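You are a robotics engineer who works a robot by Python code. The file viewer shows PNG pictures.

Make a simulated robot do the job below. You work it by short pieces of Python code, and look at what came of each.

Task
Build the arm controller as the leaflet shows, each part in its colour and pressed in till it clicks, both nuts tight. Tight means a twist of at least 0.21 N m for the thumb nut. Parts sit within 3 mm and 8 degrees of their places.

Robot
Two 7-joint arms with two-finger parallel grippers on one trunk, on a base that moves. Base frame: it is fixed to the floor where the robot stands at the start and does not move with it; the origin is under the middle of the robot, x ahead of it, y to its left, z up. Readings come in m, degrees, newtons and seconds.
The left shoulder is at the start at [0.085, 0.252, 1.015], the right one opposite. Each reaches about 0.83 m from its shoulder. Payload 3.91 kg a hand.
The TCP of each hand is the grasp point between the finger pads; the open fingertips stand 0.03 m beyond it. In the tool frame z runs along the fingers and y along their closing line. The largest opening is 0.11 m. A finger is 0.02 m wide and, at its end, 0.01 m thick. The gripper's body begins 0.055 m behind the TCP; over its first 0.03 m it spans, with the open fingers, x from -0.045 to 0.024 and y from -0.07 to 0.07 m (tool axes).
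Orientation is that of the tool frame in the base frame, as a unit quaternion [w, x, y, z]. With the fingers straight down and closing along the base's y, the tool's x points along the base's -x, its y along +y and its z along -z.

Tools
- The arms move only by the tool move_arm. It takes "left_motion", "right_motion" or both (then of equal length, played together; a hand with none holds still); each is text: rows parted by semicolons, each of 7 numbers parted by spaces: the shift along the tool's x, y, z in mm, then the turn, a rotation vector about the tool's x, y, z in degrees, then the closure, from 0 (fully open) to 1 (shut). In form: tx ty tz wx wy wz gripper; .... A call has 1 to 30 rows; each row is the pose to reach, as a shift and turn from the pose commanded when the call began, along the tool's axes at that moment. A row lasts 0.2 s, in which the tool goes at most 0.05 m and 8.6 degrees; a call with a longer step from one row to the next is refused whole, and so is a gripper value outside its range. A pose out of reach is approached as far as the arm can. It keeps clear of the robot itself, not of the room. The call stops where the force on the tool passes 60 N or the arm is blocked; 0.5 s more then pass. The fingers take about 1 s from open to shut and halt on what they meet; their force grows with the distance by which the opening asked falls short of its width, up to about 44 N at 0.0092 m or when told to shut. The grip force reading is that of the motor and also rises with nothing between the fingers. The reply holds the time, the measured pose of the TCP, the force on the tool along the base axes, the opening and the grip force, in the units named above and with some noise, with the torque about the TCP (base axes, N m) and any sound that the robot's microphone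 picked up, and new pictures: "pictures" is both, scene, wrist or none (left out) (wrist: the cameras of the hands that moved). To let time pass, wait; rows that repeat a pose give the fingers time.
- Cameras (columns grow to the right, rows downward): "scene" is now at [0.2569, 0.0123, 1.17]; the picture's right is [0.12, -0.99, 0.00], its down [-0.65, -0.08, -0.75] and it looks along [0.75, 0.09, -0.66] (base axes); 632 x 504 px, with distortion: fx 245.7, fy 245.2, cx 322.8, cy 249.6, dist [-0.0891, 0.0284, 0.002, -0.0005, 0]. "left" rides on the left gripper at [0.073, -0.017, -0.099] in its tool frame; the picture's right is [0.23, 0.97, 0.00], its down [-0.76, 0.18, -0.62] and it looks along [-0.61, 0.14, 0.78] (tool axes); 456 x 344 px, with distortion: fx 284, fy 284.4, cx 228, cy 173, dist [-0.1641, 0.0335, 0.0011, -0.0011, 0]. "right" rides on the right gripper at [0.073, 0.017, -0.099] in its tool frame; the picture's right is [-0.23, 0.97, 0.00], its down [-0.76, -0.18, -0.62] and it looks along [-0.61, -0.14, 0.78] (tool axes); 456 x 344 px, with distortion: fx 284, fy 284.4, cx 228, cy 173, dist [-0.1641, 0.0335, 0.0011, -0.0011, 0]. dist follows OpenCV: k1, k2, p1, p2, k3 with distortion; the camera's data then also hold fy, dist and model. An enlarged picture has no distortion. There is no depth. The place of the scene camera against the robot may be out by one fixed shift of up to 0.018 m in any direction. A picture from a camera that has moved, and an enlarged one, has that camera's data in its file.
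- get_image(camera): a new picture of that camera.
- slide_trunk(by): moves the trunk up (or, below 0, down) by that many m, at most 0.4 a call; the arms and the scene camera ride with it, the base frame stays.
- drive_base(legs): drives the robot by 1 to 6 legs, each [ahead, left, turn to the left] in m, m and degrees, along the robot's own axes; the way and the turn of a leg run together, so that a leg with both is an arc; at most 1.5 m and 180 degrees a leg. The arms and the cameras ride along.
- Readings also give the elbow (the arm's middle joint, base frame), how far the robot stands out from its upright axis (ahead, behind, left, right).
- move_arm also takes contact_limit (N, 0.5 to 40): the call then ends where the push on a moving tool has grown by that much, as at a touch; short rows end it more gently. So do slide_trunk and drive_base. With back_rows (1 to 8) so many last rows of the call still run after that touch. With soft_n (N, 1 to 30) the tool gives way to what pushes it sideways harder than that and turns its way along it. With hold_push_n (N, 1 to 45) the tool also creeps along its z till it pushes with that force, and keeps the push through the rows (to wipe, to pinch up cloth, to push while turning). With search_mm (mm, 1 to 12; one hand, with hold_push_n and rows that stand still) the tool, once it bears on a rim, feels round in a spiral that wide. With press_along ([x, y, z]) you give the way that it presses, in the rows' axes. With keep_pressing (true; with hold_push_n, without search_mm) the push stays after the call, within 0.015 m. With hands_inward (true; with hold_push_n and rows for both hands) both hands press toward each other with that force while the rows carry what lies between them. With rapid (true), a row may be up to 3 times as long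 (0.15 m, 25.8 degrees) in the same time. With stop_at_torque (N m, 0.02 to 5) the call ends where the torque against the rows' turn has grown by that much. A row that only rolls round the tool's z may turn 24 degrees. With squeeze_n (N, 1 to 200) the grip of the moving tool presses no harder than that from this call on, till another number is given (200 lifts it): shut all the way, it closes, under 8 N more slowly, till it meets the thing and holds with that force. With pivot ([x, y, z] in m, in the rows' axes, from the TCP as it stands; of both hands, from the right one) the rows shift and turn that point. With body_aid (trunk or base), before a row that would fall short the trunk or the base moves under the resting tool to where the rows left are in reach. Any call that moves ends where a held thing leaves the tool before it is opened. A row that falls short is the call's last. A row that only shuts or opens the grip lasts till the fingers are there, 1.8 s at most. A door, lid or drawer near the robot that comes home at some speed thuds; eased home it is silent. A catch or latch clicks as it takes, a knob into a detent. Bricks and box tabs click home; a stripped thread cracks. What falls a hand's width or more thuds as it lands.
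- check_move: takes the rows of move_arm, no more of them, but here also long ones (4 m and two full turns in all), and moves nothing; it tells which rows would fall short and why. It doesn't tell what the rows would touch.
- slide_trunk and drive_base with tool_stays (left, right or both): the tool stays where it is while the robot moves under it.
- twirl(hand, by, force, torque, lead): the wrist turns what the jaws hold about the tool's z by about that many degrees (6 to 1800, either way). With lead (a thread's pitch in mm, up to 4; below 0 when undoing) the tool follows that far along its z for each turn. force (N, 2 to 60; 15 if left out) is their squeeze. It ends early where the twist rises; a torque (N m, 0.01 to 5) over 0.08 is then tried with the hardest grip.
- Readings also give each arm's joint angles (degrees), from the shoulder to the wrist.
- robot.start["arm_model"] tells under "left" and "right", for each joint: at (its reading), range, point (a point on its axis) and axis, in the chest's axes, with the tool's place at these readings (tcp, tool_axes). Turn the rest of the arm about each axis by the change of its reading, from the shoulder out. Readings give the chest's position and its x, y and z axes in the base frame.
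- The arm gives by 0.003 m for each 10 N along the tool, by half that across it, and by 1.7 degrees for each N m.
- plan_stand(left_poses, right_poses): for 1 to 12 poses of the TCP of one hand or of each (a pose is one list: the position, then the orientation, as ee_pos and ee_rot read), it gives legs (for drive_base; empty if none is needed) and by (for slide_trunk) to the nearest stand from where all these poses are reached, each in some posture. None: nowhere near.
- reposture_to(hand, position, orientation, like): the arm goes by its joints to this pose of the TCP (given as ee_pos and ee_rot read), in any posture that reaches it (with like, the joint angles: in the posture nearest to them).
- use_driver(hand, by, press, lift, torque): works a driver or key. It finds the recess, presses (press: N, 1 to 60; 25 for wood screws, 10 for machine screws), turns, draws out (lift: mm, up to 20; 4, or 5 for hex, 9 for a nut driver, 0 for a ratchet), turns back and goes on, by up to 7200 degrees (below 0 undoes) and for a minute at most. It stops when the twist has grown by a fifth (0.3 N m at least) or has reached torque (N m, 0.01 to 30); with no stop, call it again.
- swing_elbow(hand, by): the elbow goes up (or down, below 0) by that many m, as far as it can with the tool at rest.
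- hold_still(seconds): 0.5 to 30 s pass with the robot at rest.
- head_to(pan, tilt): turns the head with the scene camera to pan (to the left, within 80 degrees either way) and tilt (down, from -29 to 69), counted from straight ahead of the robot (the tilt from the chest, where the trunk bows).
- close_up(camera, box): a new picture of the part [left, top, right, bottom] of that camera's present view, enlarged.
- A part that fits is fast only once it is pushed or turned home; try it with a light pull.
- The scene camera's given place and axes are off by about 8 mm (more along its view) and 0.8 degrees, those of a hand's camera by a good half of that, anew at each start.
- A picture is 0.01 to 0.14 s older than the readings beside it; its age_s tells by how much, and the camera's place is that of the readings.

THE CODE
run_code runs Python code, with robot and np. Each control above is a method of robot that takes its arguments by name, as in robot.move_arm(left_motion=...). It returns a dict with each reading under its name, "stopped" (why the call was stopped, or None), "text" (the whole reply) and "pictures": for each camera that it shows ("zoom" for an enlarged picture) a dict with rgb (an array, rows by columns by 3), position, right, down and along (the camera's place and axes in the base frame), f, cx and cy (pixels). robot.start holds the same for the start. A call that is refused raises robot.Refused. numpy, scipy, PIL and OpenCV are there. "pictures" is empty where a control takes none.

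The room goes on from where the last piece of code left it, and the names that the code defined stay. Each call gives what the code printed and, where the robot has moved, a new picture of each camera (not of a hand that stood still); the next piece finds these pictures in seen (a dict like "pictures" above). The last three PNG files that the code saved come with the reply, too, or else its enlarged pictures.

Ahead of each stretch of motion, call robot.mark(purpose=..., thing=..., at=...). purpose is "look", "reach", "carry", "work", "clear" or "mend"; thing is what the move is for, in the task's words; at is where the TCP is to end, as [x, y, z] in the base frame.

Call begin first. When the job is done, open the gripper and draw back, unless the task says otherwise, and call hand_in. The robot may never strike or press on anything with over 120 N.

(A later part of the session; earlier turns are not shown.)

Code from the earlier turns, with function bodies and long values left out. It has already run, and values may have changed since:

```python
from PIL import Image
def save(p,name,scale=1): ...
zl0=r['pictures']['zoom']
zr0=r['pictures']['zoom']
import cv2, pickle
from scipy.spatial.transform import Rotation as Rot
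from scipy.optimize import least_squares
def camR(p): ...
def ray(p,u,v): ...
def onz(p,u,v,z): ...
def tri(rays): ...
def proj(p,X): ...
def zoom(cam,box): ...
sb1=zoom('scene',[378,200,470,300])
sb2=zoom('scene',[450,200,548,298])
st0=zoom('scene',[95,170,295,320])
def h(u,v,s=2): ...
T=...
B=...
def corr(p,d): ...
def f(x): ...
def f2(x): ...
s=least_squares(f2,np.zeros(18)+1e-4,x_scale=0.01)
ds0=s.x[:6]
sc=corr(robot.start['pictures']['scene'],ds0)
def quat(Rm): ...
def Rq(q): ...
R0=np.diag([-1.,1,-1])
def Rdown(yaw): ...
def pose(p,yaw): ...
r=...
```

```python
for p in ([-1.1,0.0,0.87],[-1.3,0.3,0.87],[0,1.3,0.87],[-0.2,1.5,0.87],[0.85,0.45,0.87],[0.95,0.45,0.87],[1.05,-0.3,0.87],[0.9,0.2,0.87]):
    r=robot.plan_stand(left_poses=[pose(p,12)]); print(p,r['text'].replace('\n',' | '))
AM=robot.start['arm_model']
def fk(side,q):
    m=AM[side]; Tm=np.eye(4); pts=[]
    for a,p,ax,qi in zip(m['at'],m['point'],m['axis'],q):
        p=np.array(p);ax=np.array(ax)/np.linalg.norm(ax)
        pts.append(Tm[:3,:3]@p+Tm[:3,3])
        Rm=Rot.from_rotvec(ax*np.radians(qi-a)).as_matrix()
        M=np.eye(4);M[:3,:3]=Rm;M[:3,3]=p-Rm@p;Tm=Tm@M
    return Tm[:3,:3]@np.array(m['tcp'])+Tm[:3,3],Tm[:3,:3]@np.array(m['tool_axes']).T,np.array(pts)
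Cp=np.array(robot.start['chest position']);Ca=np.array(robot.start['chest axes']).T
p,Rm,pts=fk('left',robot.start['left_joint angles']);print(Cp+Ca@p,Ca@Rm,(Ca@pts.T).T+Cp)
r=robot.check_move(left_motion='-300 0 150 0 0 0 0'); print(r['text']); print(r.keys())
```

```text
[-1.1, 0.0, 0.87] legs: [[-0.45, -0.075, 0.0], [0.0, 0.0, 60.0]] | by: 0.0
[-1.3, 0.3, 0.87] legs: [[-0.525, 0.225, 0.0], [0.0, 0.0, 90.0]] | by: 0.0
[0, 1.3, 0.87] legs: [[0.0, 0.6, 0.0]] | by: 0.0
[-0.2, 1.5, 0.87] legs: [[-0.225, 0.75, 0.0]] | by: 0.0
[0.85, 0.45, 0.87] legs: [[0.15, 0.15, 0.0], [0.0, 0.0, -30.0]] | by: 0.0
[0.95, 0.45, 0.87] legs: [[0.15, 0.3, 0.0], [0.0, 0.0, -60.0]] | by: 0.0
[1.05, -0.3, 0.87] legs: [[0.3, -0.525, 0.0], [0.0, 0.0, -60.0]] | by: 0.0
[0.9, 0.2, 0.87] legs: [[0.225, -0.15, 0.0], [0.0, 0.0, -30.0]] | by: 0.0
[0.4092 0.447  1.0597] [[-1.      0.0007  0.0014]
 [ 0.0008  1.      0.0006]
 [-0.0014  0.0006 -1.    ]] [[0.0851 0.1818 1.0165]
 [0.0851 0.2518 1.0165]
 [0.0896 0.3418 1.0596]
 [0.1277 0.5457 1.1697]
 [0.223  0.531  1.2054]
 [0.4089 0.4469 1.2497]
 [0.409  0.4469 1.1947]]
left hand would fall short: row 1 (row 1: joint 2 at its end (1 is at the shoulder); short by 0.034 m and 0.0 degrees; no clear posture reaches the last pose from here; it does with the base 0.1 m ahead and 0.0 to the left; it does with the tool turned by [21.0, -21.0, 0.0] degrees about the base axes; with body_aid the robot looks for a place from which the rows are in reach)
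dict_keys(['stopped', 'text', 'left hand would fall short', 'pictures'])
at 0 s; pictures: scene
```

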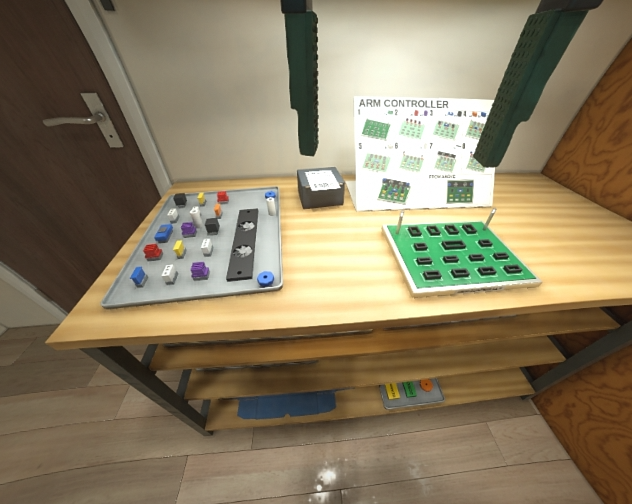

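```python
st=corr(st0,ds0)
top={'fuseB':(281,676,.8345),'term1':(483,659,.8335),'pur1':(674,632,.838),'red1':(372,520,.838),'yel1':(552,509,.8345),'term2':(725,497,.8335),
'chip':(450,413,.831),'pur2':(607,388,.838),'rel1':(757,366,.838),'term3':(509,304,.8335),'term4':(654,293,.8335),'org':(793,281,.8345),
'rel2':(556,209,.838),'yel2':(691,209,.8345),'red2':(820,197,.838),'sp1':(650,305,.8525),'sp2':(1115,239,.8525),'nut1':(1088,697,.823),'nut2':(1115,205,.823),'h1':(932,673,.817),'h2':(985,311,.817)}
P0={k:onz(st,*h(u,v),z) for k,(u,v,z) in top.items()}
for k,v in P0.items(): print(k,v)
b1=corr(sb1,ds0);b2=corr(sb2,ds0)
sk={'A1':(b1,528,305),'A2':(b1,720,295),'A3':(b1,908,285),'A4':(b1,1096,276),'B1':(b1,586,455),'B2':(b1,930,436),'B3':(b2,473,431),
'C1':(b1,624,596),'C2':(b1,899,580),'C3':(b2,380,576),'C4':(b2,642,560),'D1':(b1,708,736),'D2':(b1,998,715),'D3':(b2,494,710),'D4':(b2,772,692)}
S0={k:onz(p,*h(u,v),.8247+.009) for k,(p,u,v) in sk.items()}
S0['st1']=onz(b1,*h(404,124),.885);S0['st2']=onz(b2,*h(577,102),.885)
for k,v in S0.items(): print(k,v)
print('leaflet',onz(sc,357,210,.81),onz(sc,493,208,.81),'box',onz(sc,301,209,.81),onz(sc,344,205,.81))
def ik(side,p,Rm,q0,w=0.002,qref=None):
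    m=AM[side];rg=np.array(m['range']);mid=rg.mean(1);half=(rg[:,1]-rg[:,0])/2
    def g(q):
        pp,RR,_=fk(side,q)
        return np.r_[(pp-p)*100,Rot.from_matrix(RR@Rm.T).as_rotvec()*20,0.05*((q-mid)/half)**3]
    s=least_squares(g,np.clip(q0,rg[:,0]+.1,rg[:,1]-.1),bounds=(rg[:,0],rg[:,1]))
    return s.x,np.linalg.norm(s.fun[:3])/100
def tochest(p,Rm,stand):
    Rz=Rot.from_euler('z',stand[2],degrees=True).as_matrix()
    pb=Rz.T@(np.array(p)-[stand[0],stand[1],0])+[-0.005,0.0019,0]
    return Ca.T@(pb-Cp),Ca.T@Rz.T@Rm
for stand in [(0.22,-0.148,-30),(0.215,-0.13,-20)]:
    print(stand); q=np.array(robot.start['left_joint angles'])
    for n,p,yaw in [('rel2',P0['rel2'],14),('red2',P0['red2'],14),('fuseB',P0['fuseB'],14),('pur1',P0['pur1'],14),('nut1',P0['nut1'],14),('mid',[.66,0.03,.9],-30),('D1',S0['D1'],-79),('D4',S0['D4'],-79),('A4',S0['A4'],-79),('st2',S0['st2'],-79)]:
        q,e=ik('left',*tochest(np.array(p)+[0,0,0.025],Rdown(yaw),stand),q); pts=fk('left',q)[2]
        print(n,np.round(q),round(e,4),'reach',round(np.linalg.norm(pts[5]-pts[1]),3),'elbow',Cp+Ca@pts[3])
```

```text
fuseB [0.5421 0.4017 0.8345]
term1 [0.5565 0.3439 0.8335]
pur1 [0.5703 0.2853 0.838 ]
red1 [0.6129 0.4181 0.838 ]
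yel1 [0.629  0.3623 0.8345]
term2 [0.643  0.3047 0.8335]
chip [0.6846 0.4383 0.831 ]
pur2 [0.698  0.3782 0.838 ]
rel1 [0.7189 0.3264 0.838 ]
term3 [0.7594 0.4581 0.8335]
term4 [0.7745 0.4005 0.8335]
org [0.789  0.3435 0.8345]
rel2 [0.8342 0.4782 0.838 ]
yel2 [0.847  0.4196 0.8345]
red2 [0.8587 0.3601 0.838 ]
sp1 [0.7365 0.3754 0.8525]
sp2 [0.8092 0.2012 0.8525]
nut1 [0.5694 0.1506 0.823 ]
nut2 [0.8932 0.2276 0.823 ]
h1 [0.58   0.2078 0.817 ]
h2 [0.8007 0.2639 0.817 ]
A1 [ 0.7395 -0.1585  0.8337]
A2 [ 0.7483 -0.2048  0.8337]
A3 [ 0.7572 -0.2508  0.8337]
A4 [ 0.7657 -0.2971  0.8337]
B1 [ 0.6841 -0.1608  0.8337]
B2 [ 0.6987 -0.238   0.8337]
B3 [ 0.7134 -0.3144  0.8337]
C1 [ 0.6386 -0.1592  0.8337]
C2 [ 0.6494 -0.2169  0.8337]
C3 [ 0.6605 -0.2744  0.8337]
C4 [ 0.6715 -0.3319  0.8337]
D1 [ 0.5999 -0.1667  0.8337]
D2 [ 0.6114 -0.2243  0.8337]
D3 [ 0.6218 -0.2816  0.8337]
D4 [ 0.6327 -0.3392  0.8337]
st1 [ 0.7328 -0.1177  0.885 ]
st2 [ 0.773  -0.3389  0.885 ]
leaflet [ 0.849  -0.0269  0.81  ] [ 0.912  -0.4288  0.81  ] box [0.8377 0.1268 0.81  ] [0.8717 0.0095 0.81  ]
(0.22, -0.148, -30)
rel2 [ -18.   81.   78.   45.   68. -103.  -12.] 0.0 reach 0.614 elbow [0.0685 0.585  0.9962]
red2 [ -25.   77.   76.   72.   79. -103.   13.] 0.0 reach 0.552 elbow [0.0506 0.583  0.9881]
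fuseB [ -51.   24.   97.  114.   90. -100.    2.] 0.0 reach 0.398 elbow [-0.2063  0.4145  0.9978]
pur1 [ -50.   27.   98.  135.   94. -100.   26.] 0.0 reach 0.303 elbow [-0.1962  0.431   0.9955]
nut1 [ -36.   43.   89.  144.  100. -109.   54.] 0.0327 reach 0.256 elbow [-0.1255  0.501   0.9441]
mid [ -13.   84.   75.  144.  110. -108.   52.] 0.0 reach 0.257 elbow [0.0876 0.5859 1.0081]
D1 [-24. 134.  66. 143. 102. -73.  42.] 0.0 reach 0.262 elbow [0.308  0.4711 1.1343]
D4 [-50. 147.  90. 118.  94. -82.  36.] 0.0333 reach 0.382 elbow [0.3796 0.4079 1.0411]
A4 [-49. 147.  88.  97.  95. -90.  15.] 0.0 reach 0.47 elbow [0.3793 0.4079 1.0442]
st2 [-45. 147.  90.  95.  98. -88.  13.] 0.0238 reach 0.477 elbow [0.3762 0.4079 1.0672]
(0.215, -0.13, -20)
rel2 [ 11. 102.   9.  50. 109. -85.  -3.] 0.0 reach 0.605 elbow [0.142  0.5767 1.0706]
red2 [ 13. 106.   7.  72. 109. -81.  18.] 0.0 reach 0.554 elbow [0.147  0.5714 1.092 ]
fuseB [106. 143. -82. 122. 101. -79.  12.] 0.0 reach 0.365 elbow [-0.1495  0.4737  1.1025]
pur1 [105. 136. -74. 139. 101. -80.  38.] 0.0 reach 0.283 elbow [-0.118   0.5036  1.1006]
nut1 [107. 110. -70. 144. 104. -88.  68.] 0.0296 reach 0.256 elbow [0.0032 0.5737 1.0534]
mid [ 132.   73.  -76.  136.  107. -103.   55.] 0.0 reach 0.295 elbow [0.207  0.5622 1.0384]
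D1 [133.  33. -91. 130.  97. -88.  38.] 0.0 reach 0.324 elbow [0.3782 0.4075 1.0555]
D4 [132.   5. -92.  93.  97. -88.  29.] 0.0 reach 0.483 elbow [0.4169 0.2539 1.0562]
A4 [130.  13. -93.  79.  96. -90.   6.] 0.0 reach 0.532 elbow [0.4144 0.3    1.0471]
st2 [135.   5. -91.  65.  99. -94.   2.] 0.0 reach 0.573 elbow [0.4143 0.2483 1.0742]
at 0 s; pictures: none, as the robot has not moved
```

```python
from scipy.spatial.transform import Slerp
LAST=dict(robot.start); LOG=[]
CMD={s:(np.array(LAST[s+'_ee_pos']),Rq(LAST[s+'_ee_rot'])) for s in ('left','right')}
def meas(s='left'): return np.array(LAST[s+'_ee_pos']),Rq(LAST[s+'_ee_rot'])
def yawof(Rm): return np.degrees(np.arctan2(-Rm[0,1],Rm[1,1]))
def upd(r,show=True,s='left'):
    LAST.update({k:v for k,v in r.items() if k not in('pictures',)}); LOG.append({k:v for k,v in r.items() if k!='pictures'})
    if show:
        p,Rm=meas(s)
        print('t',r.get('clock'),'stop',r.get('stopped'),'p',p,'yaw %.2f'%yawof(Rm),'z-ax',Rm[:2,2],'F',r.get(s+'_wrist_force'),'w',r.get(s+'_width'),'gf',r.get(s+'_gripper_force'),'q',r.get(s+'_joint angles'))
    return r
def rowstr(base,poses):
    p0,R0_=base; out=[]
    for p,Rm,g in poses:
        t=R0_.T@(np.array(p)-p0)*1000; w=np.degrees(Rot.from_matrix(R0_.T@Rm).as_rotvec())
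        out.append(' '.join('%.2f'%v for v in list(t)+list(w))+' %.4f'%g)
    return '; '.join(out)
def line(base,p,Rm,g0,g1,step=0.04,astep=7,nmin=1):
    p0,Ra=base; ang=np.degrees(Rot.from_matrix(Ra.T@Rm).magnitude())
    n=max(nmin,int(np.ceil(max(np.linalg.norm(p-p0)/step,ang/astep)*1.25)))
    sl=Slerp([0,1],Rot.from_matrix([Ra,Rm])); t=np.arange(1,n+1)/n; u=0.55*t+0.45*(3*t*t-2*t**3)
    return [(p0+(p-p0)*a,sl(min(a,1)).as_matrix(),g0+(g1-g0)*a) for a in u]
tgt=np.array([0.38,-0.37,1.08])
rows=rowstr(CMD['right'],line(CMD['right'],tgt,Rdown(0),0,0))
c=robot.check_move(right_motion=rows); print(c['text'])
if 'short' not in c['text']:
    robot.mark(purpose='clear',thing='right hand, out of the way of the board and the leaflet',at=list(tgt))
    r=upd(robot.move_arm(right_motion=rows),s='right'); CMD['right']=(tgt,Rdown(0)); print(r['text'])
    save(zoom('scene',[420,100,505,170]),'l2.png',1.5)
```

```text
right hand would fall short: row 11, 12 (row 11: joint 1, 6 at its end (1 is at the shoulder); short by 0.009 m and 0.0 degrees; another posture of the arm reaches the last pose; with body_aid the robot looks for a place from which the rows are in reach)
at 0 s; pictures: scene
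```

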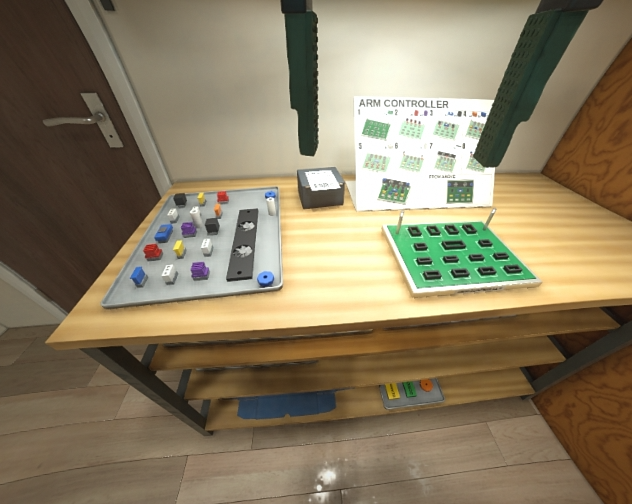

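```python
tgt=np.array([0.39,-0.36,1.0])
rows=rowstr(CMD['right'],line(CMD['right'],tgt,Rdown(0),0,0))
c=robot.check_move(right_motion=rows); print(c['text'])
if 'short' not in c['text']:
    robot.mark(purpose='clear',thing='right hand, out of the way of the board and the leaflet',at=list(tgt))
    r=upd(robot.move_arm(right_motion=rows),s='right'); CMD['right']=(tgt,Rdown(0)); print(r['text'])
    save(zoom('scene',[420,100,505,170]),'l2.png',1.5)
```

```text
every row is in reach
t 2.9 stop None p [ 0.3908 -0.3601  1.0009] yaw 0.00 z-ax [0.002 0.004] F [0.6, -0.2, -0.8] w 0.1098 gf 0.1 q [142.8, 73.9, -76.7, 120.9, -68.7, 112.9, -128.0]
clock: 2.9
left_ee_pos: [0.4085, 0.4472, 1.0584]
left_ee_rot: [-0.001, 0.0, 1.0, 0.0]
left_wrist_force: [0.0, -0.6, 0.1]
left_moment: [0.02, 0.02, 0.0]
left_width: 0.1102
left_gripper_force: 0.1
left_joint angles: [28.9, 115.6, 27.3, 103.5, 120.2, -102.1, 24.3]
left_elbow: [0.1264, 0.545, 1.17]
right_ee_pos: [0.3908, -0.3601, 1.0009]
right_ee_rot: [0.001, 0.0, 1.0, 0.002]
right_wrist_force: [0.6, -0.2, -0.8]
right_moment: [-0.01, 0.04, 0.01]
right_width: 0.1098
right_gripper_force: 0.1
right_joint angles: [142.8, 73.9, -76.7, 120.9, -68.7, 112.9, -128.0]
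right_elbow: [0.1955, -0.5654, 1.0566]
right joints allow a turn about the tool's z of: [300.0, -40.0]
trunk travel left (down, up): [-0.275, 0.239]
robot x, y, heading: [-0.005, 0.0019, -0.0]
stands out: [0.458, 0.319, 0.623, 0.634]
chest position: [0.0672, -0.0001, 1.0269]
chest axes: [[0.8205, 0.0, -0.5716], [0.0, 1.0, 0.0], [0.5716, 0.0001, 0.8205]]
head pan, tilt: [6.7, 41.0]
at 3 s; pictures: scene, right, l2.png
```

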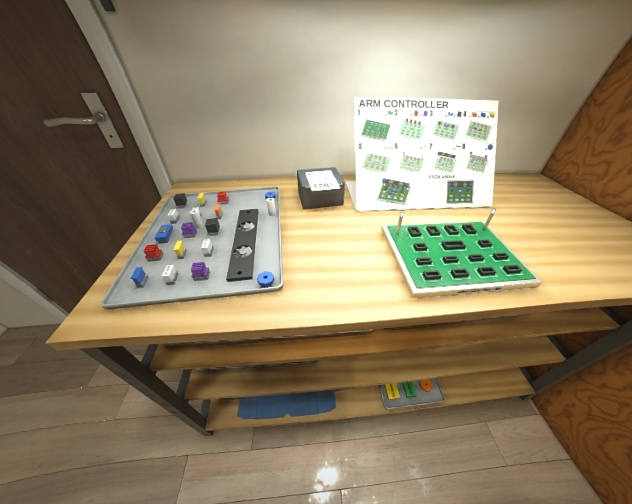

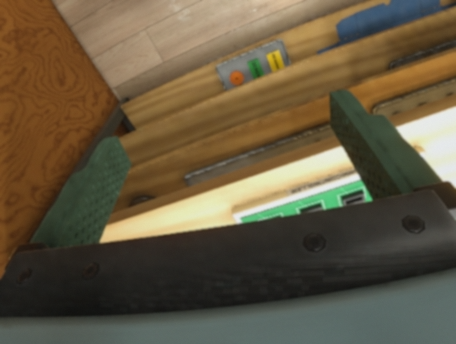

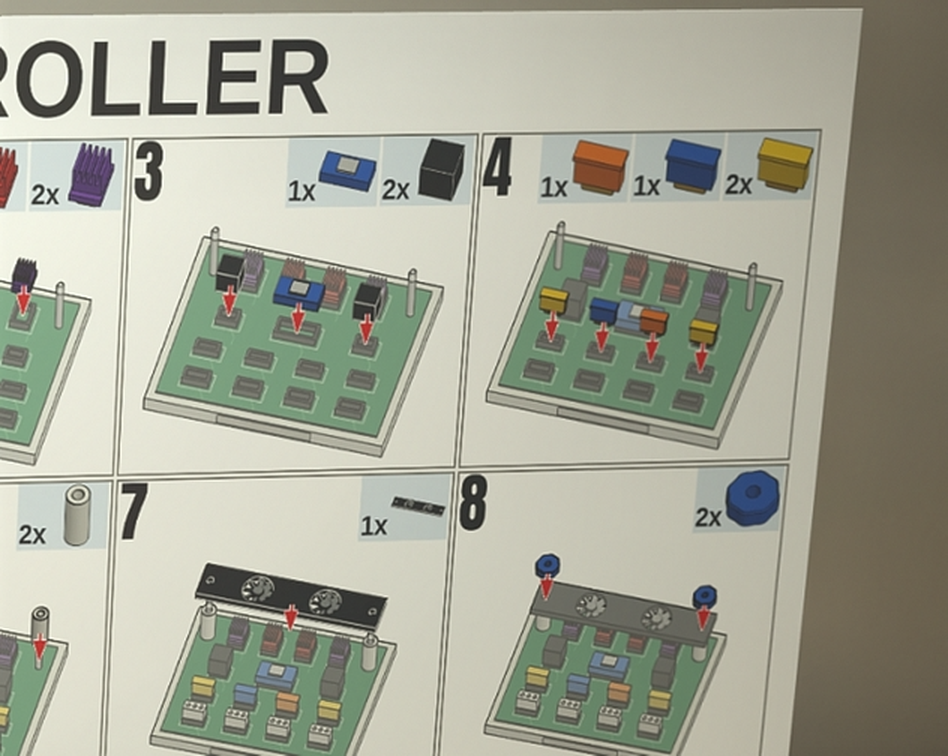

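```python
def emu(p,yaw,stand):
    Rz=Rot.from_euler('z',stand[2],degrees=True).as_matrix()
    return Rz.T@(np.array(p)-[stand[0],stand[1],0])+[-0.005,0.0019,0],Rdown(yaw-stand[2]),0.5
def up(p,z): return np.array([p[0],p[1],z])
mid=[0.69,0.06,0.95]
def path(a,b,ya=14,yb=-79):
    return [(up(P0[a],.93),ya),(up(P0[a],.85),ya),(up(P0[a],.93),ya),(mid,(ya+yb)/2),(up(S0[b],.94),yb),(up(S0[b],.86),yb),(up(S0[b],.94),yb),(mid,(ya+yb)/2)]
for stand in [(0.215,-0.13,-20),(0.22,-0.148,-30),(0.21,-0.10,-30),(0.21,-0.11,-15)]:
    print('STAND',stand)
    for seq in ([('pur1','A1'),('rel2','B3')],[('fuseB','D4'),('term1','D1')],[('red2','st2'),('nut1','st1')]):
        W=sum([path(*s_) for s_ in seq],[])[:-1]
        try:
            c=robot.check_move(left_motion=rowstr(CMD['left'],[emu(p,y,stand) for p,y in W])); print(seq,c['text'][:330])
        except robot.Refused as e: print(seq,'REF',e)
```

```text
STAND (0.215, -0.13, -20)
[('pur1', 'A1'), ('rel2', 'B3')] every row is in reach
[('fuseB', 'D4'), ('term1', 'D1')] every row is in reach
[('red2', 'st2'), ('nut1', 'st1')] left hand would fall short: row 5, 6, 7, 8, 9, 10, 11, 12 (row 5: joint 2 at its end (1 is at the shoulder); short by 0.162 m and 19.0 degrees; another posture of the arm reaches the last pose; with body_aid the robot looks for a place from which the rows are in reach)
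STAND (0.22, -0.148, -30)
[('pur1', 'A1'), ('rel2', 'B3')] left hand would fall short: row 2, 3 (row 2: joint 2, 6 at its end (1 is at the shoulder); short by 0.081 m and 0.0 degrees; another posture of the arm reaches the last pose; with body_aid the robot looks for a place from which the rows are in reach)
[('fuseB', 'D4'), ('term1', 'D1')] left hand would fall short: row 1, 2, 3, 4, 9, 10, 11 (row 1: joint 2, 6 at its end (1 is at the shoulder); short by 0.057 m and 5.0 degrees; another posture of the arm reaches the last pose; with body_aid the robot looks for a place from which the rows are in reach)
[('red2', 'st2'), ('nut1', 'st1')] left hand would fall short: row 9, 10, 11, 12 (row 9: joint 4 at its end (1 is at the shoulder); short by 0.086 m and 26.0 degrees; another posture of the arm reaches the last pose; with body_aid the robot looks for a place from which the rows are in reach)
STAND (0.21, -0.1, -30)
[('pur1', 'A1'), ('rel2', 'B3')] left hand would fall short: row 2 (row 2: joint 2, 6 at its end (1 is at the shoulder); short by 0.01 m and 0.0 degrees; another posture of the arm reaches the last pose; with body_aid the robot looks for a place from which the rows are in reach)
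[('fuseB', 'D4'), ('term1', 'D1')] left hand would fall short: row 1, 2, 3, 4, 9, 10, 11 (row 1: joint 2, 6 at its end (1 is at the shoulder); short by 0.038 m and 4.0 degrees; another posture of the arm reaches the last pose; with body_aid the robot looks for a place from which the rows are in reach)
[('red2', 'st2'), ('nut1', 'st1')] left hand would fall short: row 9, 10, 11, 12 (row 9: joint 4 at its end (1 is at the shoulder); short by 0.089 m and 27.0 degrees; another posture of the arm reaches the last pose; with body_aid the robot looks for a place from which the rows are in reach)
STAND (0.21, -0.11, -15)
[('pur1', 'A1'), ('rel2', 'B3')] every row is in reach
[('fuseB', 'D4'), ('term1', 'D1')] every row is in reach
[('red2', 'st2'), ('nut1', 'st1')] left hand would fall short: row 5, 6, 7, 8, 9, 10, 11, 12, 15 (row 5: joint 2 at its end (1 is at the shoulder); short by 0.23 m and 26.0 degrees; another posture of the arm reaches the last pose; with body_aid the robot looks for a place from which the rows are in reach)
at 3 s; pictures: scene
```

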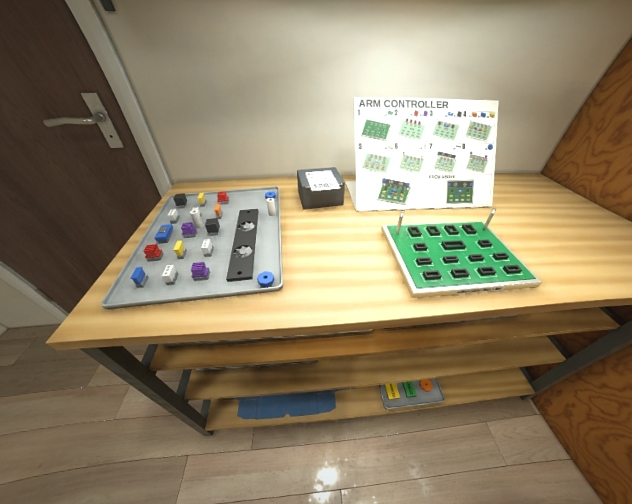

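```python
pr=seen['right']; print('wall',onz(pr,122,105,0),onz(pr,45,0,0))
robot.mark(purpose='reach',thing='stand between the tray of parts and the board',at=[0.757,0.146,1.058])
r=upd(robot.drive_base(legs=[[0.22,-0.132,0],[0,0,-20]])); print(r['text'])
```

```text
wall [ 0.7082 -0.8945  0.    ] [ 0.2309 -1.0053  0.    ]
t 5.9 stop None p [0.754  0.1524 1.0568] yaw -19.56 z-ax [-0.002   0.0003] F [-0.5, -0.3, 0.6] w 0.1102 gf 0.1 q [28.9, 115.7, 27.3, 103.4, 120.2, -102.1, 24.3]
clock: 5.9
left_ee_pos: [0.754, 0.1524, 1.0568]
left_ee_rot: [-0.001, 0.17, 0.986, 0.0]
left_wrist_force: [-0.5, -0.3, 0.6]
left_moment: [0.01, 0.01, 0.02]
left_width: 0.1102
left_gripper_force: 0.1
left_joint angles: [28.9, 115.7, 27.3, 103.4, 120.2, -102.1, 24.3]
left_elbow: [0.5216, 0.3394, 1.1682]
right_ee_pos: [0.4667, -0.602, 0.9999]
right_ee_rot: [0.001, 0.169, 0.986, 0.0]
right_wrist_force: [0.1, 0.1, 0.1]
right_moment: [-0.01, 0.01, -0.02]
right_width: 0.1098
right_gripper_force: 0.0
right_joint angles: [142.8, 73.7, -76.7, 120.9, -68.7, 112.9, -127.8]
right_elbow: [0.2183, -0.7285, 1.0614]
trunk travel left (down, up): [-0.276, 0.238]
robot x, y, heading: [0.2181, -0.132, -19.5]
stands out: [0.458, 0.319, 0.623, 0.634]
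chest position: [0.2846, -0.1539, 1.0278]
chest axes: [[0.7732, -0.2745, -0.5716], [0.3345, 0.9424, -0.0001], [0.5388, -0.1911, 0.8205]]
head pan, tilt: [6.7, 41.0]
at 6 s; pictures: scene, right, left
```

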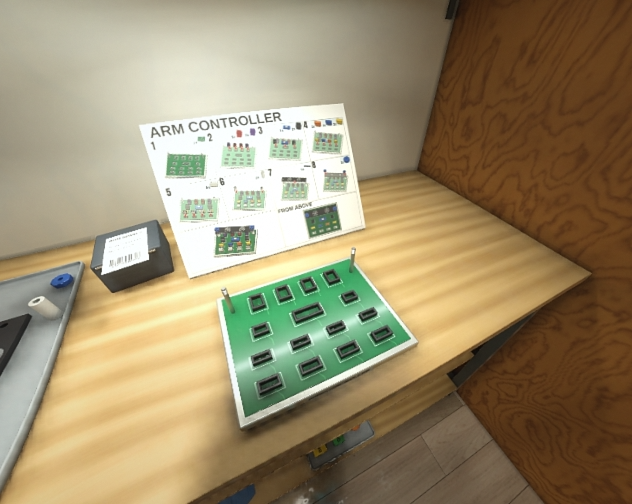

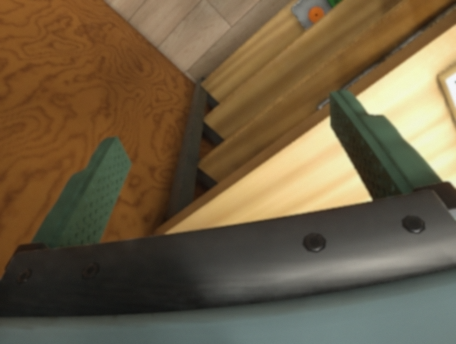

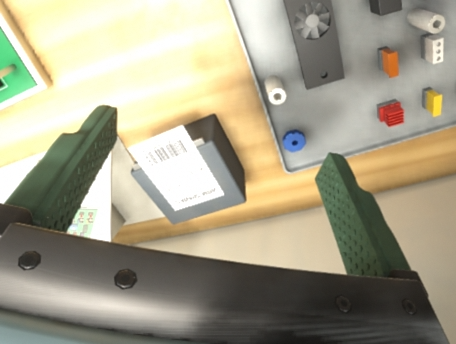

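```python
def shot(cam,box):
    z=dict(zoom(cam,box)); z['cam']=cam; z['tool']=meas('left'); z['n']=len(LOG); return z
sc1=shot('scene',[205,240,430,432]); save(sc1,'a.png',2)
sc1a=shot('scene',[215,265,330,360]); sc1b=shot('scene',[300,245,415,340]); sc1c=shot('scene',[225,335,345,432]); sc1d=shot('scene',[310,290,425,385])
save(sc1a,'b.png',2)
zl1=shot('left',[250,0,456,185]); save(zl1,'c.png',2)
zl1b=shot('left',[0,0,110,120])
l1full=dict(seen['left']); l1full.update(cam='left',tool=meas('left'))
print(sc1['f'],sc1a['f'],sc1['position'],zl1['position'])
```

```text
612.4 1260.3 [ 0.4657 -0.2059  1.1709] [0.6819 0.1613 1.1568]
at 6 s; pictures: a.png, b.png, c.png
```

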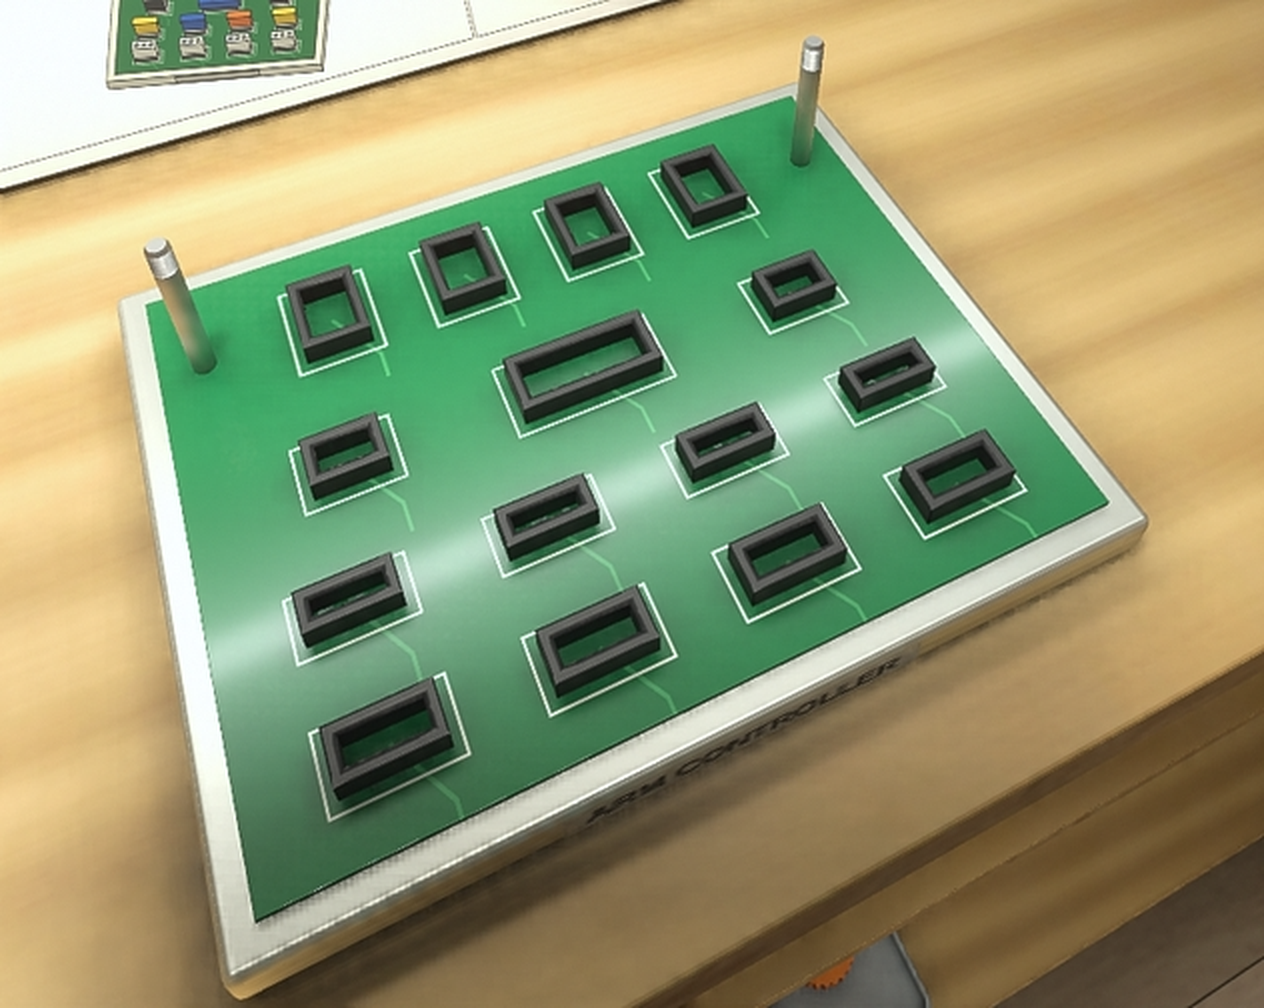

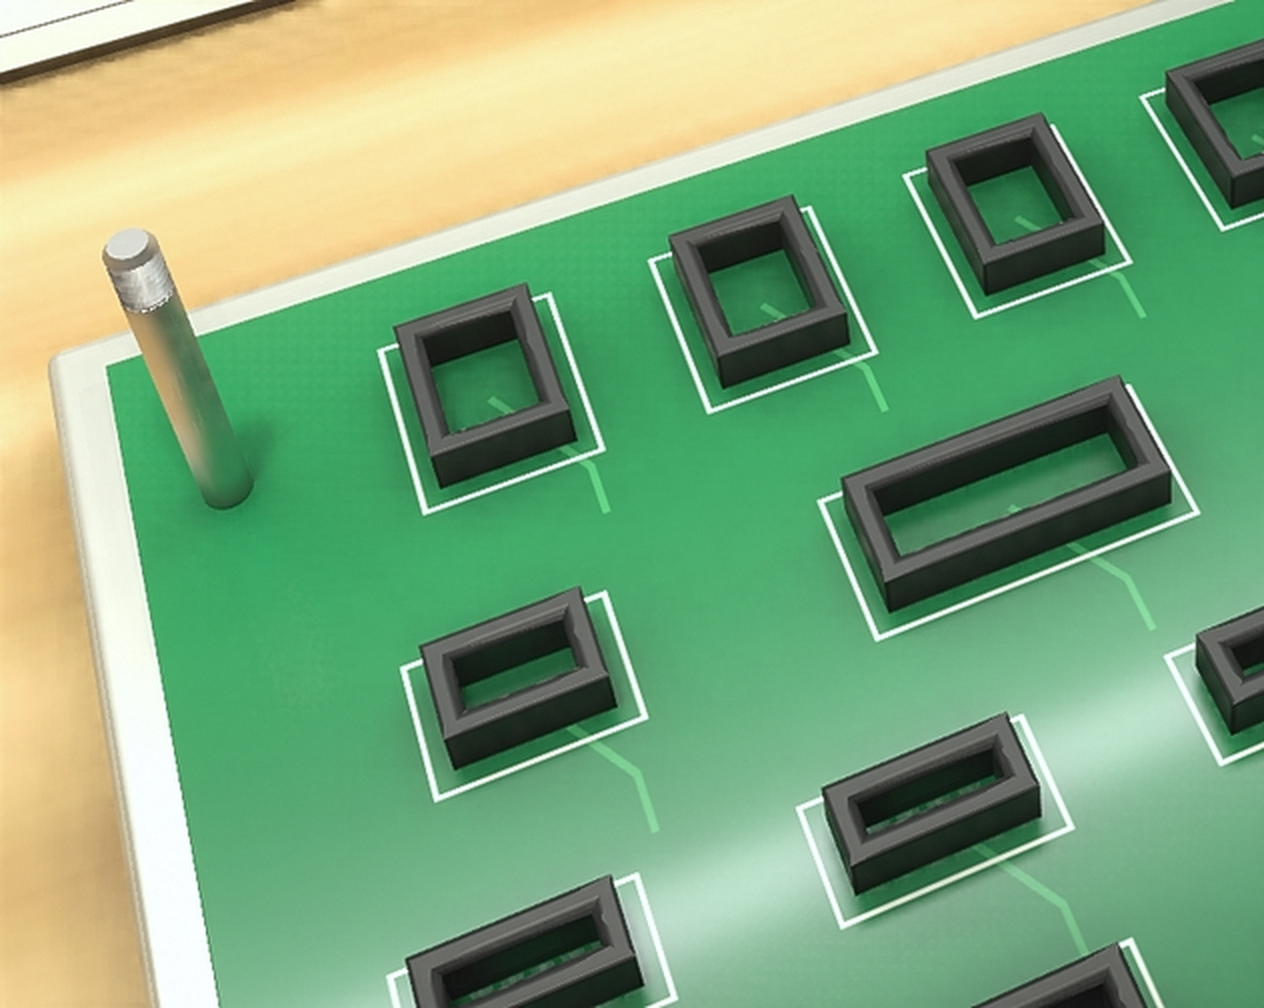

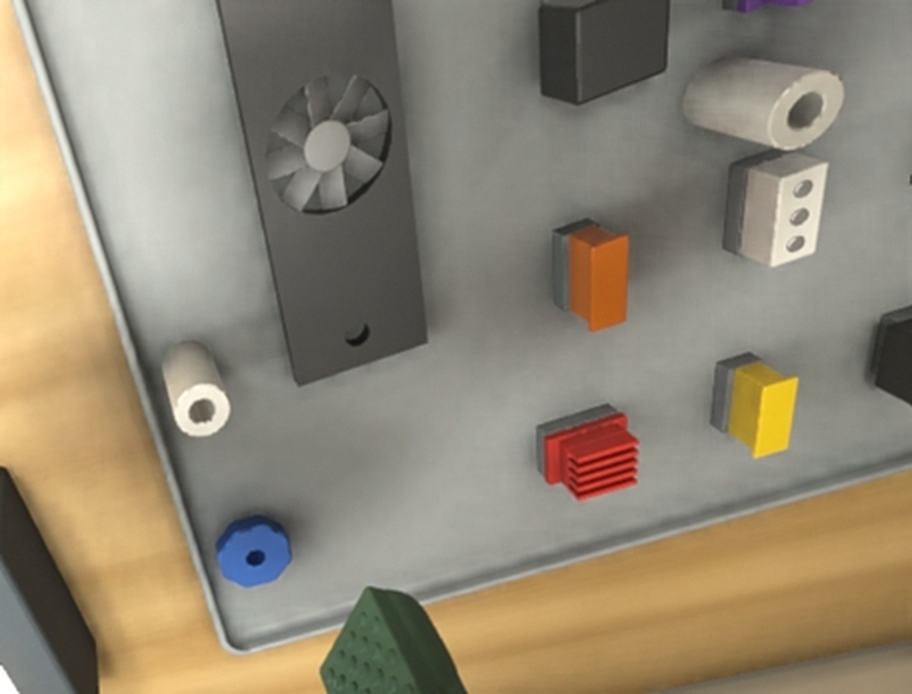

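```python
from scipy.ndimage import map_coordinates, gaussian_filter
# camera correction in the camera's own axes: d = [dx,dy,dz, rx,ry,rz]
def cc(p,d):
    q=dict(p); Rc=camR(p); U,_,Vt=np.linalg.svd(Rc); Rc=U@Vt
    q['position']=np.array(p['position'])+Rc@d[:3]; Rn=Rc@Rot.from_rotvec(d[3:6]).as_matrix()
    q['right'],q['down'],q['along']=Rn.T; return q
Rc0=camR(sb1); dS=np.r_[Rc0.T@ds0[:3],Rc0.T@ds0[3:]]
# front-left and front-right corners of the white outlines, picked in a.png
FL={'A1':(300,375),'A2':(442,325),'A3':(571,280),'A4':(689,237),'B1':(306,513),'B2':(520,436),'B3':(771,332),'C1':(297,664),'C2':(503,576),'C3':(689,497),'C4':(857,424),'D1':(329,820),'D2':(551,715),'D3':(749,621),'D4':(926,537)}
FR={'A1':(387,344),'A2':(520,297),'A3':(643,254),'A4':(759,213),'B1':(407,474),'B2':(676,374),'B3':(849,299),'C1':(422,610),'C2':(615,528),'C3':(789,454),'C4':(946,386),'D1':(469,753),'D2':(677,655),'D3':(861,568),'D4':(1026,490)}
BL={'A1':(278,296),'A2':(410,253),'A3':(532,212),'A4':(649,174),'B1':(289,453),'B2':(492,371),'B3':(738,285),'C1':(284,604),'C2':(482,519),'C3':(662,446),'C4':(824,378),'D1':(311,735),'D2':(522,638),'D3':(712,551),'D4':(884,475)}
PC=[(256,921),(1108,501),(793,96),(146,305)]
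c=cc(sc1,dS); pc=np.array([onz(c,*h(*uv),.8247) for uv in PC]); print(pc)
o=pc.mean(0); ex=(pc[2]+pc[3]-pc[0]-pc[1]); ex/=np.linalg.norm(ex); ey=np.cross([0,0,1],ex); print(o,np.degrees(np.arctan2(ex[1],ex[0])))
toB=lambda X:np.array([(X-o)@ex,(X-o)@ey])*1000
print([toB(x) for x in pc])
for k in FL:
    a,b,d=[toB(onz(c,*h(*D[k]),.8247)) for D in (FL,FR,BL)]
    print(k,'ctr',np.round((b+d)/2,1),'size',round(d[0]-a[0],1),round(a[1]-b[1],1))
for uv in [(204,366),(801,159)]: print(toB(onz(c,*h(*uv),.8247)))
```

```text
[[ 0.5749 -0.1377  0.8247]
 [ 0.6227 -0.3867  0.8247]
 [ 0.8149 -0.3516  0.8247]
 [ 0.7674 -0.101   0.8247]]
[ 0.695  -0.2443  0.8247] 10.574555489233354
[array([-98.4508, 126.7538]), array([ -97.1997, -126.7538]), array([  98.1261, -127.5707]), array([ 97.5243, 127.5707])]
A1 ctr [65.1 70.8] size 35.2 29.1
A2 ctr [65.1 23.7] size 35.0 28.1
A3 ctr [ 65.2 -22.9] size 35.5 27.9
A4 ctr [ 65.1 -70.3] size 34.6 28.7
B1 ctr [ 9.6 78.8] size 21.9 30.9
B2 ctr [10.   0.2] size 26.4 54.3
B3 ctr [ 10.5 -78.6] size 22.3 31.3
C1 ctr [-34.8  88. ] size 17.9 35.0
C2 ctr [-34.3  29.4] size 19.0 34.9
C3 ctr [-34.4 -29.4] size 18.9 34.5
C4 ctr [-33.9 -88. ] size 19.1 33.8
D1 ctr [-73.8  88. ] size 21.4 36.3
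D2 ctr [-73.4  29.2] size 22.0 36.8
D3 ctr [-73.  -29.5] size 22.4 36.5
D4 ctr [-73.  -88.1] size 22.1 36.1
[ 63.9539 113.3448]
[  65.4787 -112.8563]
at 6 s; pictures: none, as the robot has not moved
```

```python
fA=shot('left',[40,90,140,190]); fB=shot('left',[300,140,400,240])
def draw(p,pts,name,scale=2,col=(255,0,0),segs=None):
    im=cv2.resize(p['rgb'],None,fx=scale,fy=scale,interpolation=cv2.INTER_CUBIC).copy()
    f_=lambda uv:(int(round(((uv[0]+.5)*scale-.5)*16)),int(round(((uv[1]+.5)*scale-.5)*16)))
    if pts is not None and len(pts):
        for uv in proj(p,pts):
            if np.abs(uv).max()<5000: cv2.circle(im,f_(uv),40,col,1,cv2.LINE_AA,4)
    for a,b in (segs or []):
        uv=proj(p,np.linspace(a,b,6))
        if np.abs(uv).max()<5000:
            for i in range(5): cv2.line(im,f_(uv[i]),f_(uv[i+1]),col,1,cv2.LINE_AA,4)
    if name: Image.fromarray(im).save(name)
    return im
tp,tR=meas()
pts=np.array([[x,s_*y,z] for x in(-.01,.01) for s_ in (-1,1) for y in (.055,) for z in (0.03,0.0)]+[[x,s_*.065,.03] for x in(-.01,.01) for s_ in (-1,1)])
a=draw(fA,tp+pts@tR.T,None);b=draw(fB,tp+pts@tR.T,None)
Image.fromarray(a).save('a.png');Image.fromarray(b).save('b.png')
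print(tR.T@(fA['position']-tp), tR.T@camR(fA))
```

```text
[ 0.0711 -0.0158 -0.0999] [[ 0.2274 -0.7604 -0.6083]
 [ 0.9738  0.1779  0.1417]
 [ 0.0004 -0.6246  0.781 ]]
at 6 s; pictures: a.png, b.png
```

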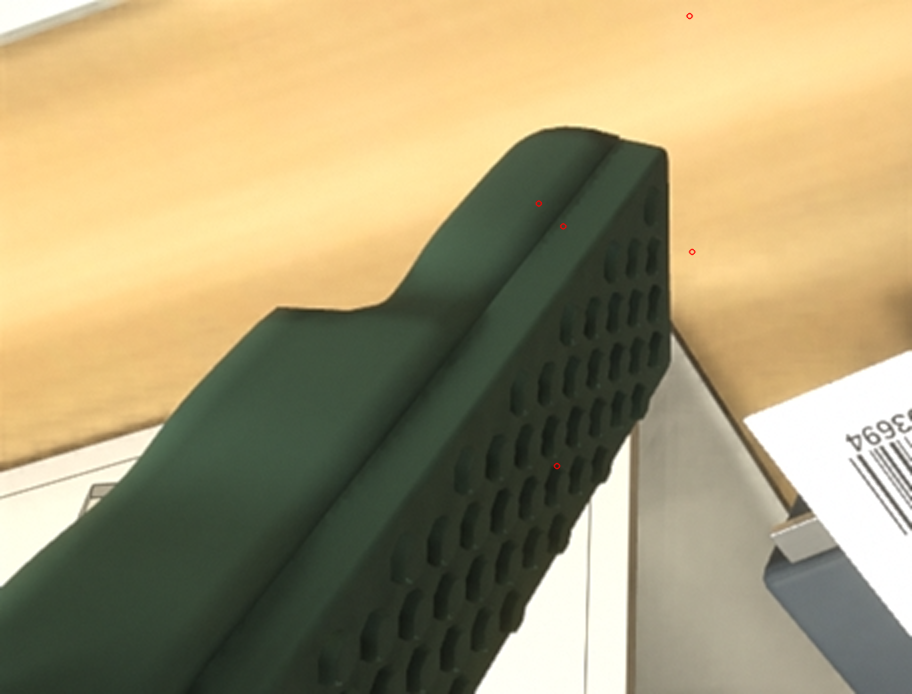

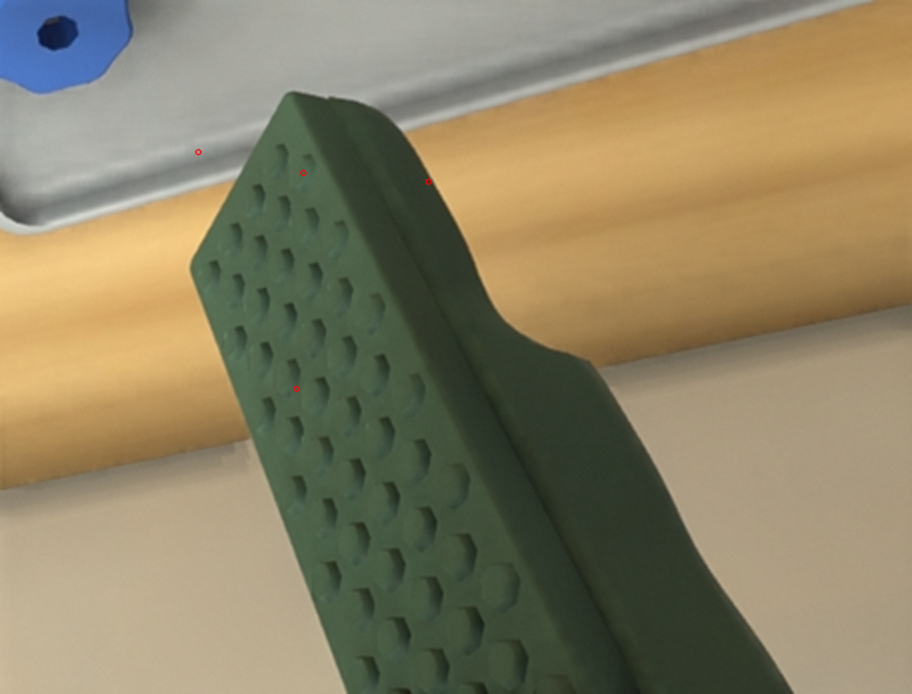

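```python
for i in range(3):
    r=robot.get_image(camera='left'); p=r['pictures']['left']; print(r.keys(), r['text'], p['position'],p['along'],p['age_s'])
print(seen['left']['position'],seen['right']['position'],seen['scene']['position'])
tpR,tRR=meas('right'); print(tRR.T@(seen['right']['position']-tpR))
print(LAST['left_ee_rot'],type(LAST['left_ee_pos']),repr(LAST['left_ee_pos']))
```

```text
dict_keys(['stopped', 'text', 'taken', 'pictures']) taken [0.6819 0.1613 1.1568] [ 0.6191 -0.0699 -0.7822] 0.044
dict_keys(['stopped', 'text', 'taken', 'pictures']) taken [0.6819 0.1613 1.1568] [ 0.6191 -0.0699 -0.7822] 0.044
dict_keys(['stopped', 'text', 'taken', 'pictures']) taken [0.6819 0.1613 1.1568] [ 0.6191 -0.0699 -0.7822] 0.044
[0.6819 0.1613 1.1568] [ 0.4052 -0.5587  1.0989] [ 0.4657 -0.2059  1.1709]
[ 0.0722  0.0204 -0.0991]
[-0.001, 0.17, 0.986, 0.0] <class 'list'> [0.754, 0.1524, 1.0568]
at 6 s; pictures: none, as the robot has not moved
```

```python
Rct=np.array([[0.2265,-0.7615,-0.6072],[0.974,0.1781,0.1401],[0,-0.6231,0.7821]])
p=robot.start['pictures']['left']; Rs=Rq(robot.start['left_ee_rot']); print(Rs.T@camR(p))
def intool(p,uv,Rct=Rct):
    d=Rct@np.array([(uv[0]-p['cx'])/p['f'],(uv[1]-p['cy'])/p['f'],1]); return d/np.linalg.norm(d)
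for ua,ub in [((667,149),(289,92)),((671,366),(190,266))]:
    da,db=intool(fA,h(*ua)),intool(fB,h(*ub))
    X,e=tri([(np.array([0,0.0551,0]),da),(np.array([0,-0.0551,0]),db)])
    print('corner rel. camera',X,e,' in tool with nominal mount',X+[0.073,-0.017,-0.099])
```

```text
[[ 0.2265 -0.7603 -0.6088]
 [ 0.974   0.1781  0.1401]
 [ 0.0019 -0.6246  0.7809]]
corner rel. camera [-0.0687  0.0161  0.1228] [0.0004785493583538089, 0.00047854935835380473]  in tool with nominal mount [ 0.0043 -0.0009  0.0238]
corner rel. camera [-0.0878  0.016   0.123 ] [0.00034146940862546995, 0.0003414694086254979]  in tool with nominal mount [-0.0148 -0.001   0.024 ]
at 6 s; pictures: none, as the robot has not moved
```

```python
def G(w): return float(np.clip(1-w/0.11,0,1))
GR={'left':0.0,'right':0.0}
def plan(base,g0,wps,vmax=0.044,amax=7.6,rad=0.04,nmin=2):
    # wps: list of (pos, R, g); corners are rounded, speed eases in and out
    P=[np.array(base[0],float)]+[np.array(w[0],float) for w in wps]; Rs=[base[1]]+[w[1] for w in wps]; Gs=[g0]+[w[2] for w in wps]
    seg=[max(np.linalg.norm(P[i+1]-P[i]),1e-5) for i in range(len(wps))]; S=np.r_[0,np.cumsum(seg)]
    ss=np.linspace(0,S[-1],600); X=np.stack([np.interp(ss,S,[p[k] for p in P]) for k in range(3)],1)
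    for i in range(1,len(P)-1):
        r=min(rad,seg[i-1]*.45,seg[i]*.45); m=np.abs(ss-S[i])<r; t=((ss[m]-S[i]+r)/(2*r))[:,None]
        a=P[i]+(P[i-1]-P[i])*r/seg[i-1]; b=P[i]+(P[i+1]-P[i])*r/seg[i]
        X[m]=(1-t)**2*a+2*t*(1-t)*P[i]+t*t*b
    RR=Slerp(S,Rot.from_matrix(Rs))(np.clip(ss,0,S[-1])); gg=np.interp(ss,S,Gs)
    c=np.maximum(np.linalg.norm(np.diff(X,axis=0),axis=1)/vmax,np.degrees((RR[:-1].inv()*RR[1:]).magnitude())/amax); C=np.r_[0,np.cumsum(c+1e-9)]
    for n in range(nmin,60):
        w=np.minimum(1,np.minimum((np.arange(n)+.9)/2.2,(n-np.arange(n)-.3)/2.4))
        if w.sum()>=C[-1]: break
    u=np.cumsum(w)/w.sum()*C[-1]; idx=np.clip(np.searchsorted(C,u),0,599); idx[-1]=599
    return [(X[i],RR[i].as_matrix(),float(gg[i])) for i in idx]
def go(wps,s='left',check=True,vmax=0.044,amax=7.6,rad=0.04,nmin=2,show=True,**kw):
    base=meas(s); poses=plan(base,GR[s],wps,vmax,amax,rad,nmin)
    assert len(poses)<=30,len(poses)
    rows=rowstr(base,poses)
    if check:
        c=robot.check_move(**{s+'_motion':rows})
        if 'short' in c['text']: print('NOT MOVED:',c['text']); raise RuntimeError('short')
    r=upd(robot.move_arm(**{s+'_motion':rows},**kw),show,s); GR[s]=poses[-1][2]
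    return r
def camchk():
    p=robot.get_image(camera='left')['pictures']['left']; tp,tR=meas(); print('cam in tool',tR.T@(p['position']-tp),'world bias',tp+tR@np.array([.073,-.017,-.099])-p['position']); return p
YT=14.3
t=up(P0['pur1'],0.97)+[-0.004,0,0]
robot.mark(purpose='reach',thing='purple heat sink in the tray',at=list(up(P0['pur1'],0.853)))
r=go([(t,Rdown(YT),G(0.045))]); print(r['text'])
camchk()
```

```text
t 8.4 stop None p [0.5671 0.2861 0.9714] yaw 14.25 z-ax [ 0.0002 -0.002 ] F [0.1, 0.7, 0.0] w 0.0447 gf 0.1 q [101.5, 137.3, -51.2, 132.4, 117.7, -94.2, 35.7]
clock: 8.4
left_ee_pos: [0.5671, 0.2861, 0.9714]
left_ee_rot: [0.0, -0.124, 0.992, -0.001]
left_wrist_force: [0.1, 0.7, 0.0]
left_moment: [-0.02, 0.0, 0.0]
left_width: 0.0447
left_gripper_force: 0.1
left_joint angles: [101.5, 137.3, -51.2, 132.4, 117.7, -94.2, 35.7]
left_elbow: [0.275, 0.3759, 1.1265]
right_ee_pos: [0.4664, -0.6023, 0.9999]
right_ee_rot: [0.001, 0.17, 0.985, 0.0]
right_wrist_force: [0.1, 0.4, 0.1]
right_moment: [-0.01, 0.0, -0.02]
right_width: 0.1098
right_gripper_force: 0.1
right_joint angles: [142.7, 73.8, -76.8, 121.0, -68.8, 112.8, -127.9]
right_elbow: [0.2154, -0.729, 1.0625]
left joints allow a turn about the tool's z of: [210.0, -140.0]
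trunk travel left (down, up): [-0.276, 0.238]
robot x, y, heading: [0.2181, -0.1321, -19.6]
stands out: [0.443, 0.319, 0.58, 0.634]
chest position: [0.2844, -0.1544, 1.0284]
chest axes: [[0.7736, -0.275, -0.5709], [0.3349, 0.9422, -0.0001], [0.538, -0.1912, 0.821]]
head pan, tilt: [6.7, 41.0]
cam in tool [ 0.0711 -0.0186 -0.0993] world bias [-0.0022  0.0011 -0.0003]
at 8 s; pictures: scene, left
```

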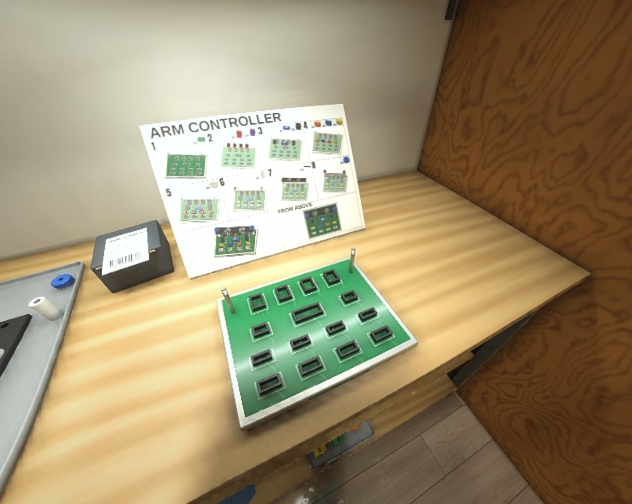

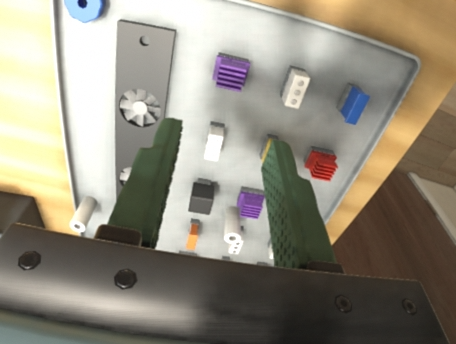

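```python
t2a=shot('left',[190,35,320,135]); t2b=shot('left',[55,0,205,135]); t2c=shot('left',[270,60,400,190]); t2d=shot('left',[170,160,290,260])
f2=shot('left',[140,100,310,200])
t2full=shot('left',[0,0,456,344])
save(t2a,'a.png',2);save(t2b,'b.png',2);save(f2,'c.png',2)
```

```text
at 8 s; pictures: a.png, b.png, c.png
```

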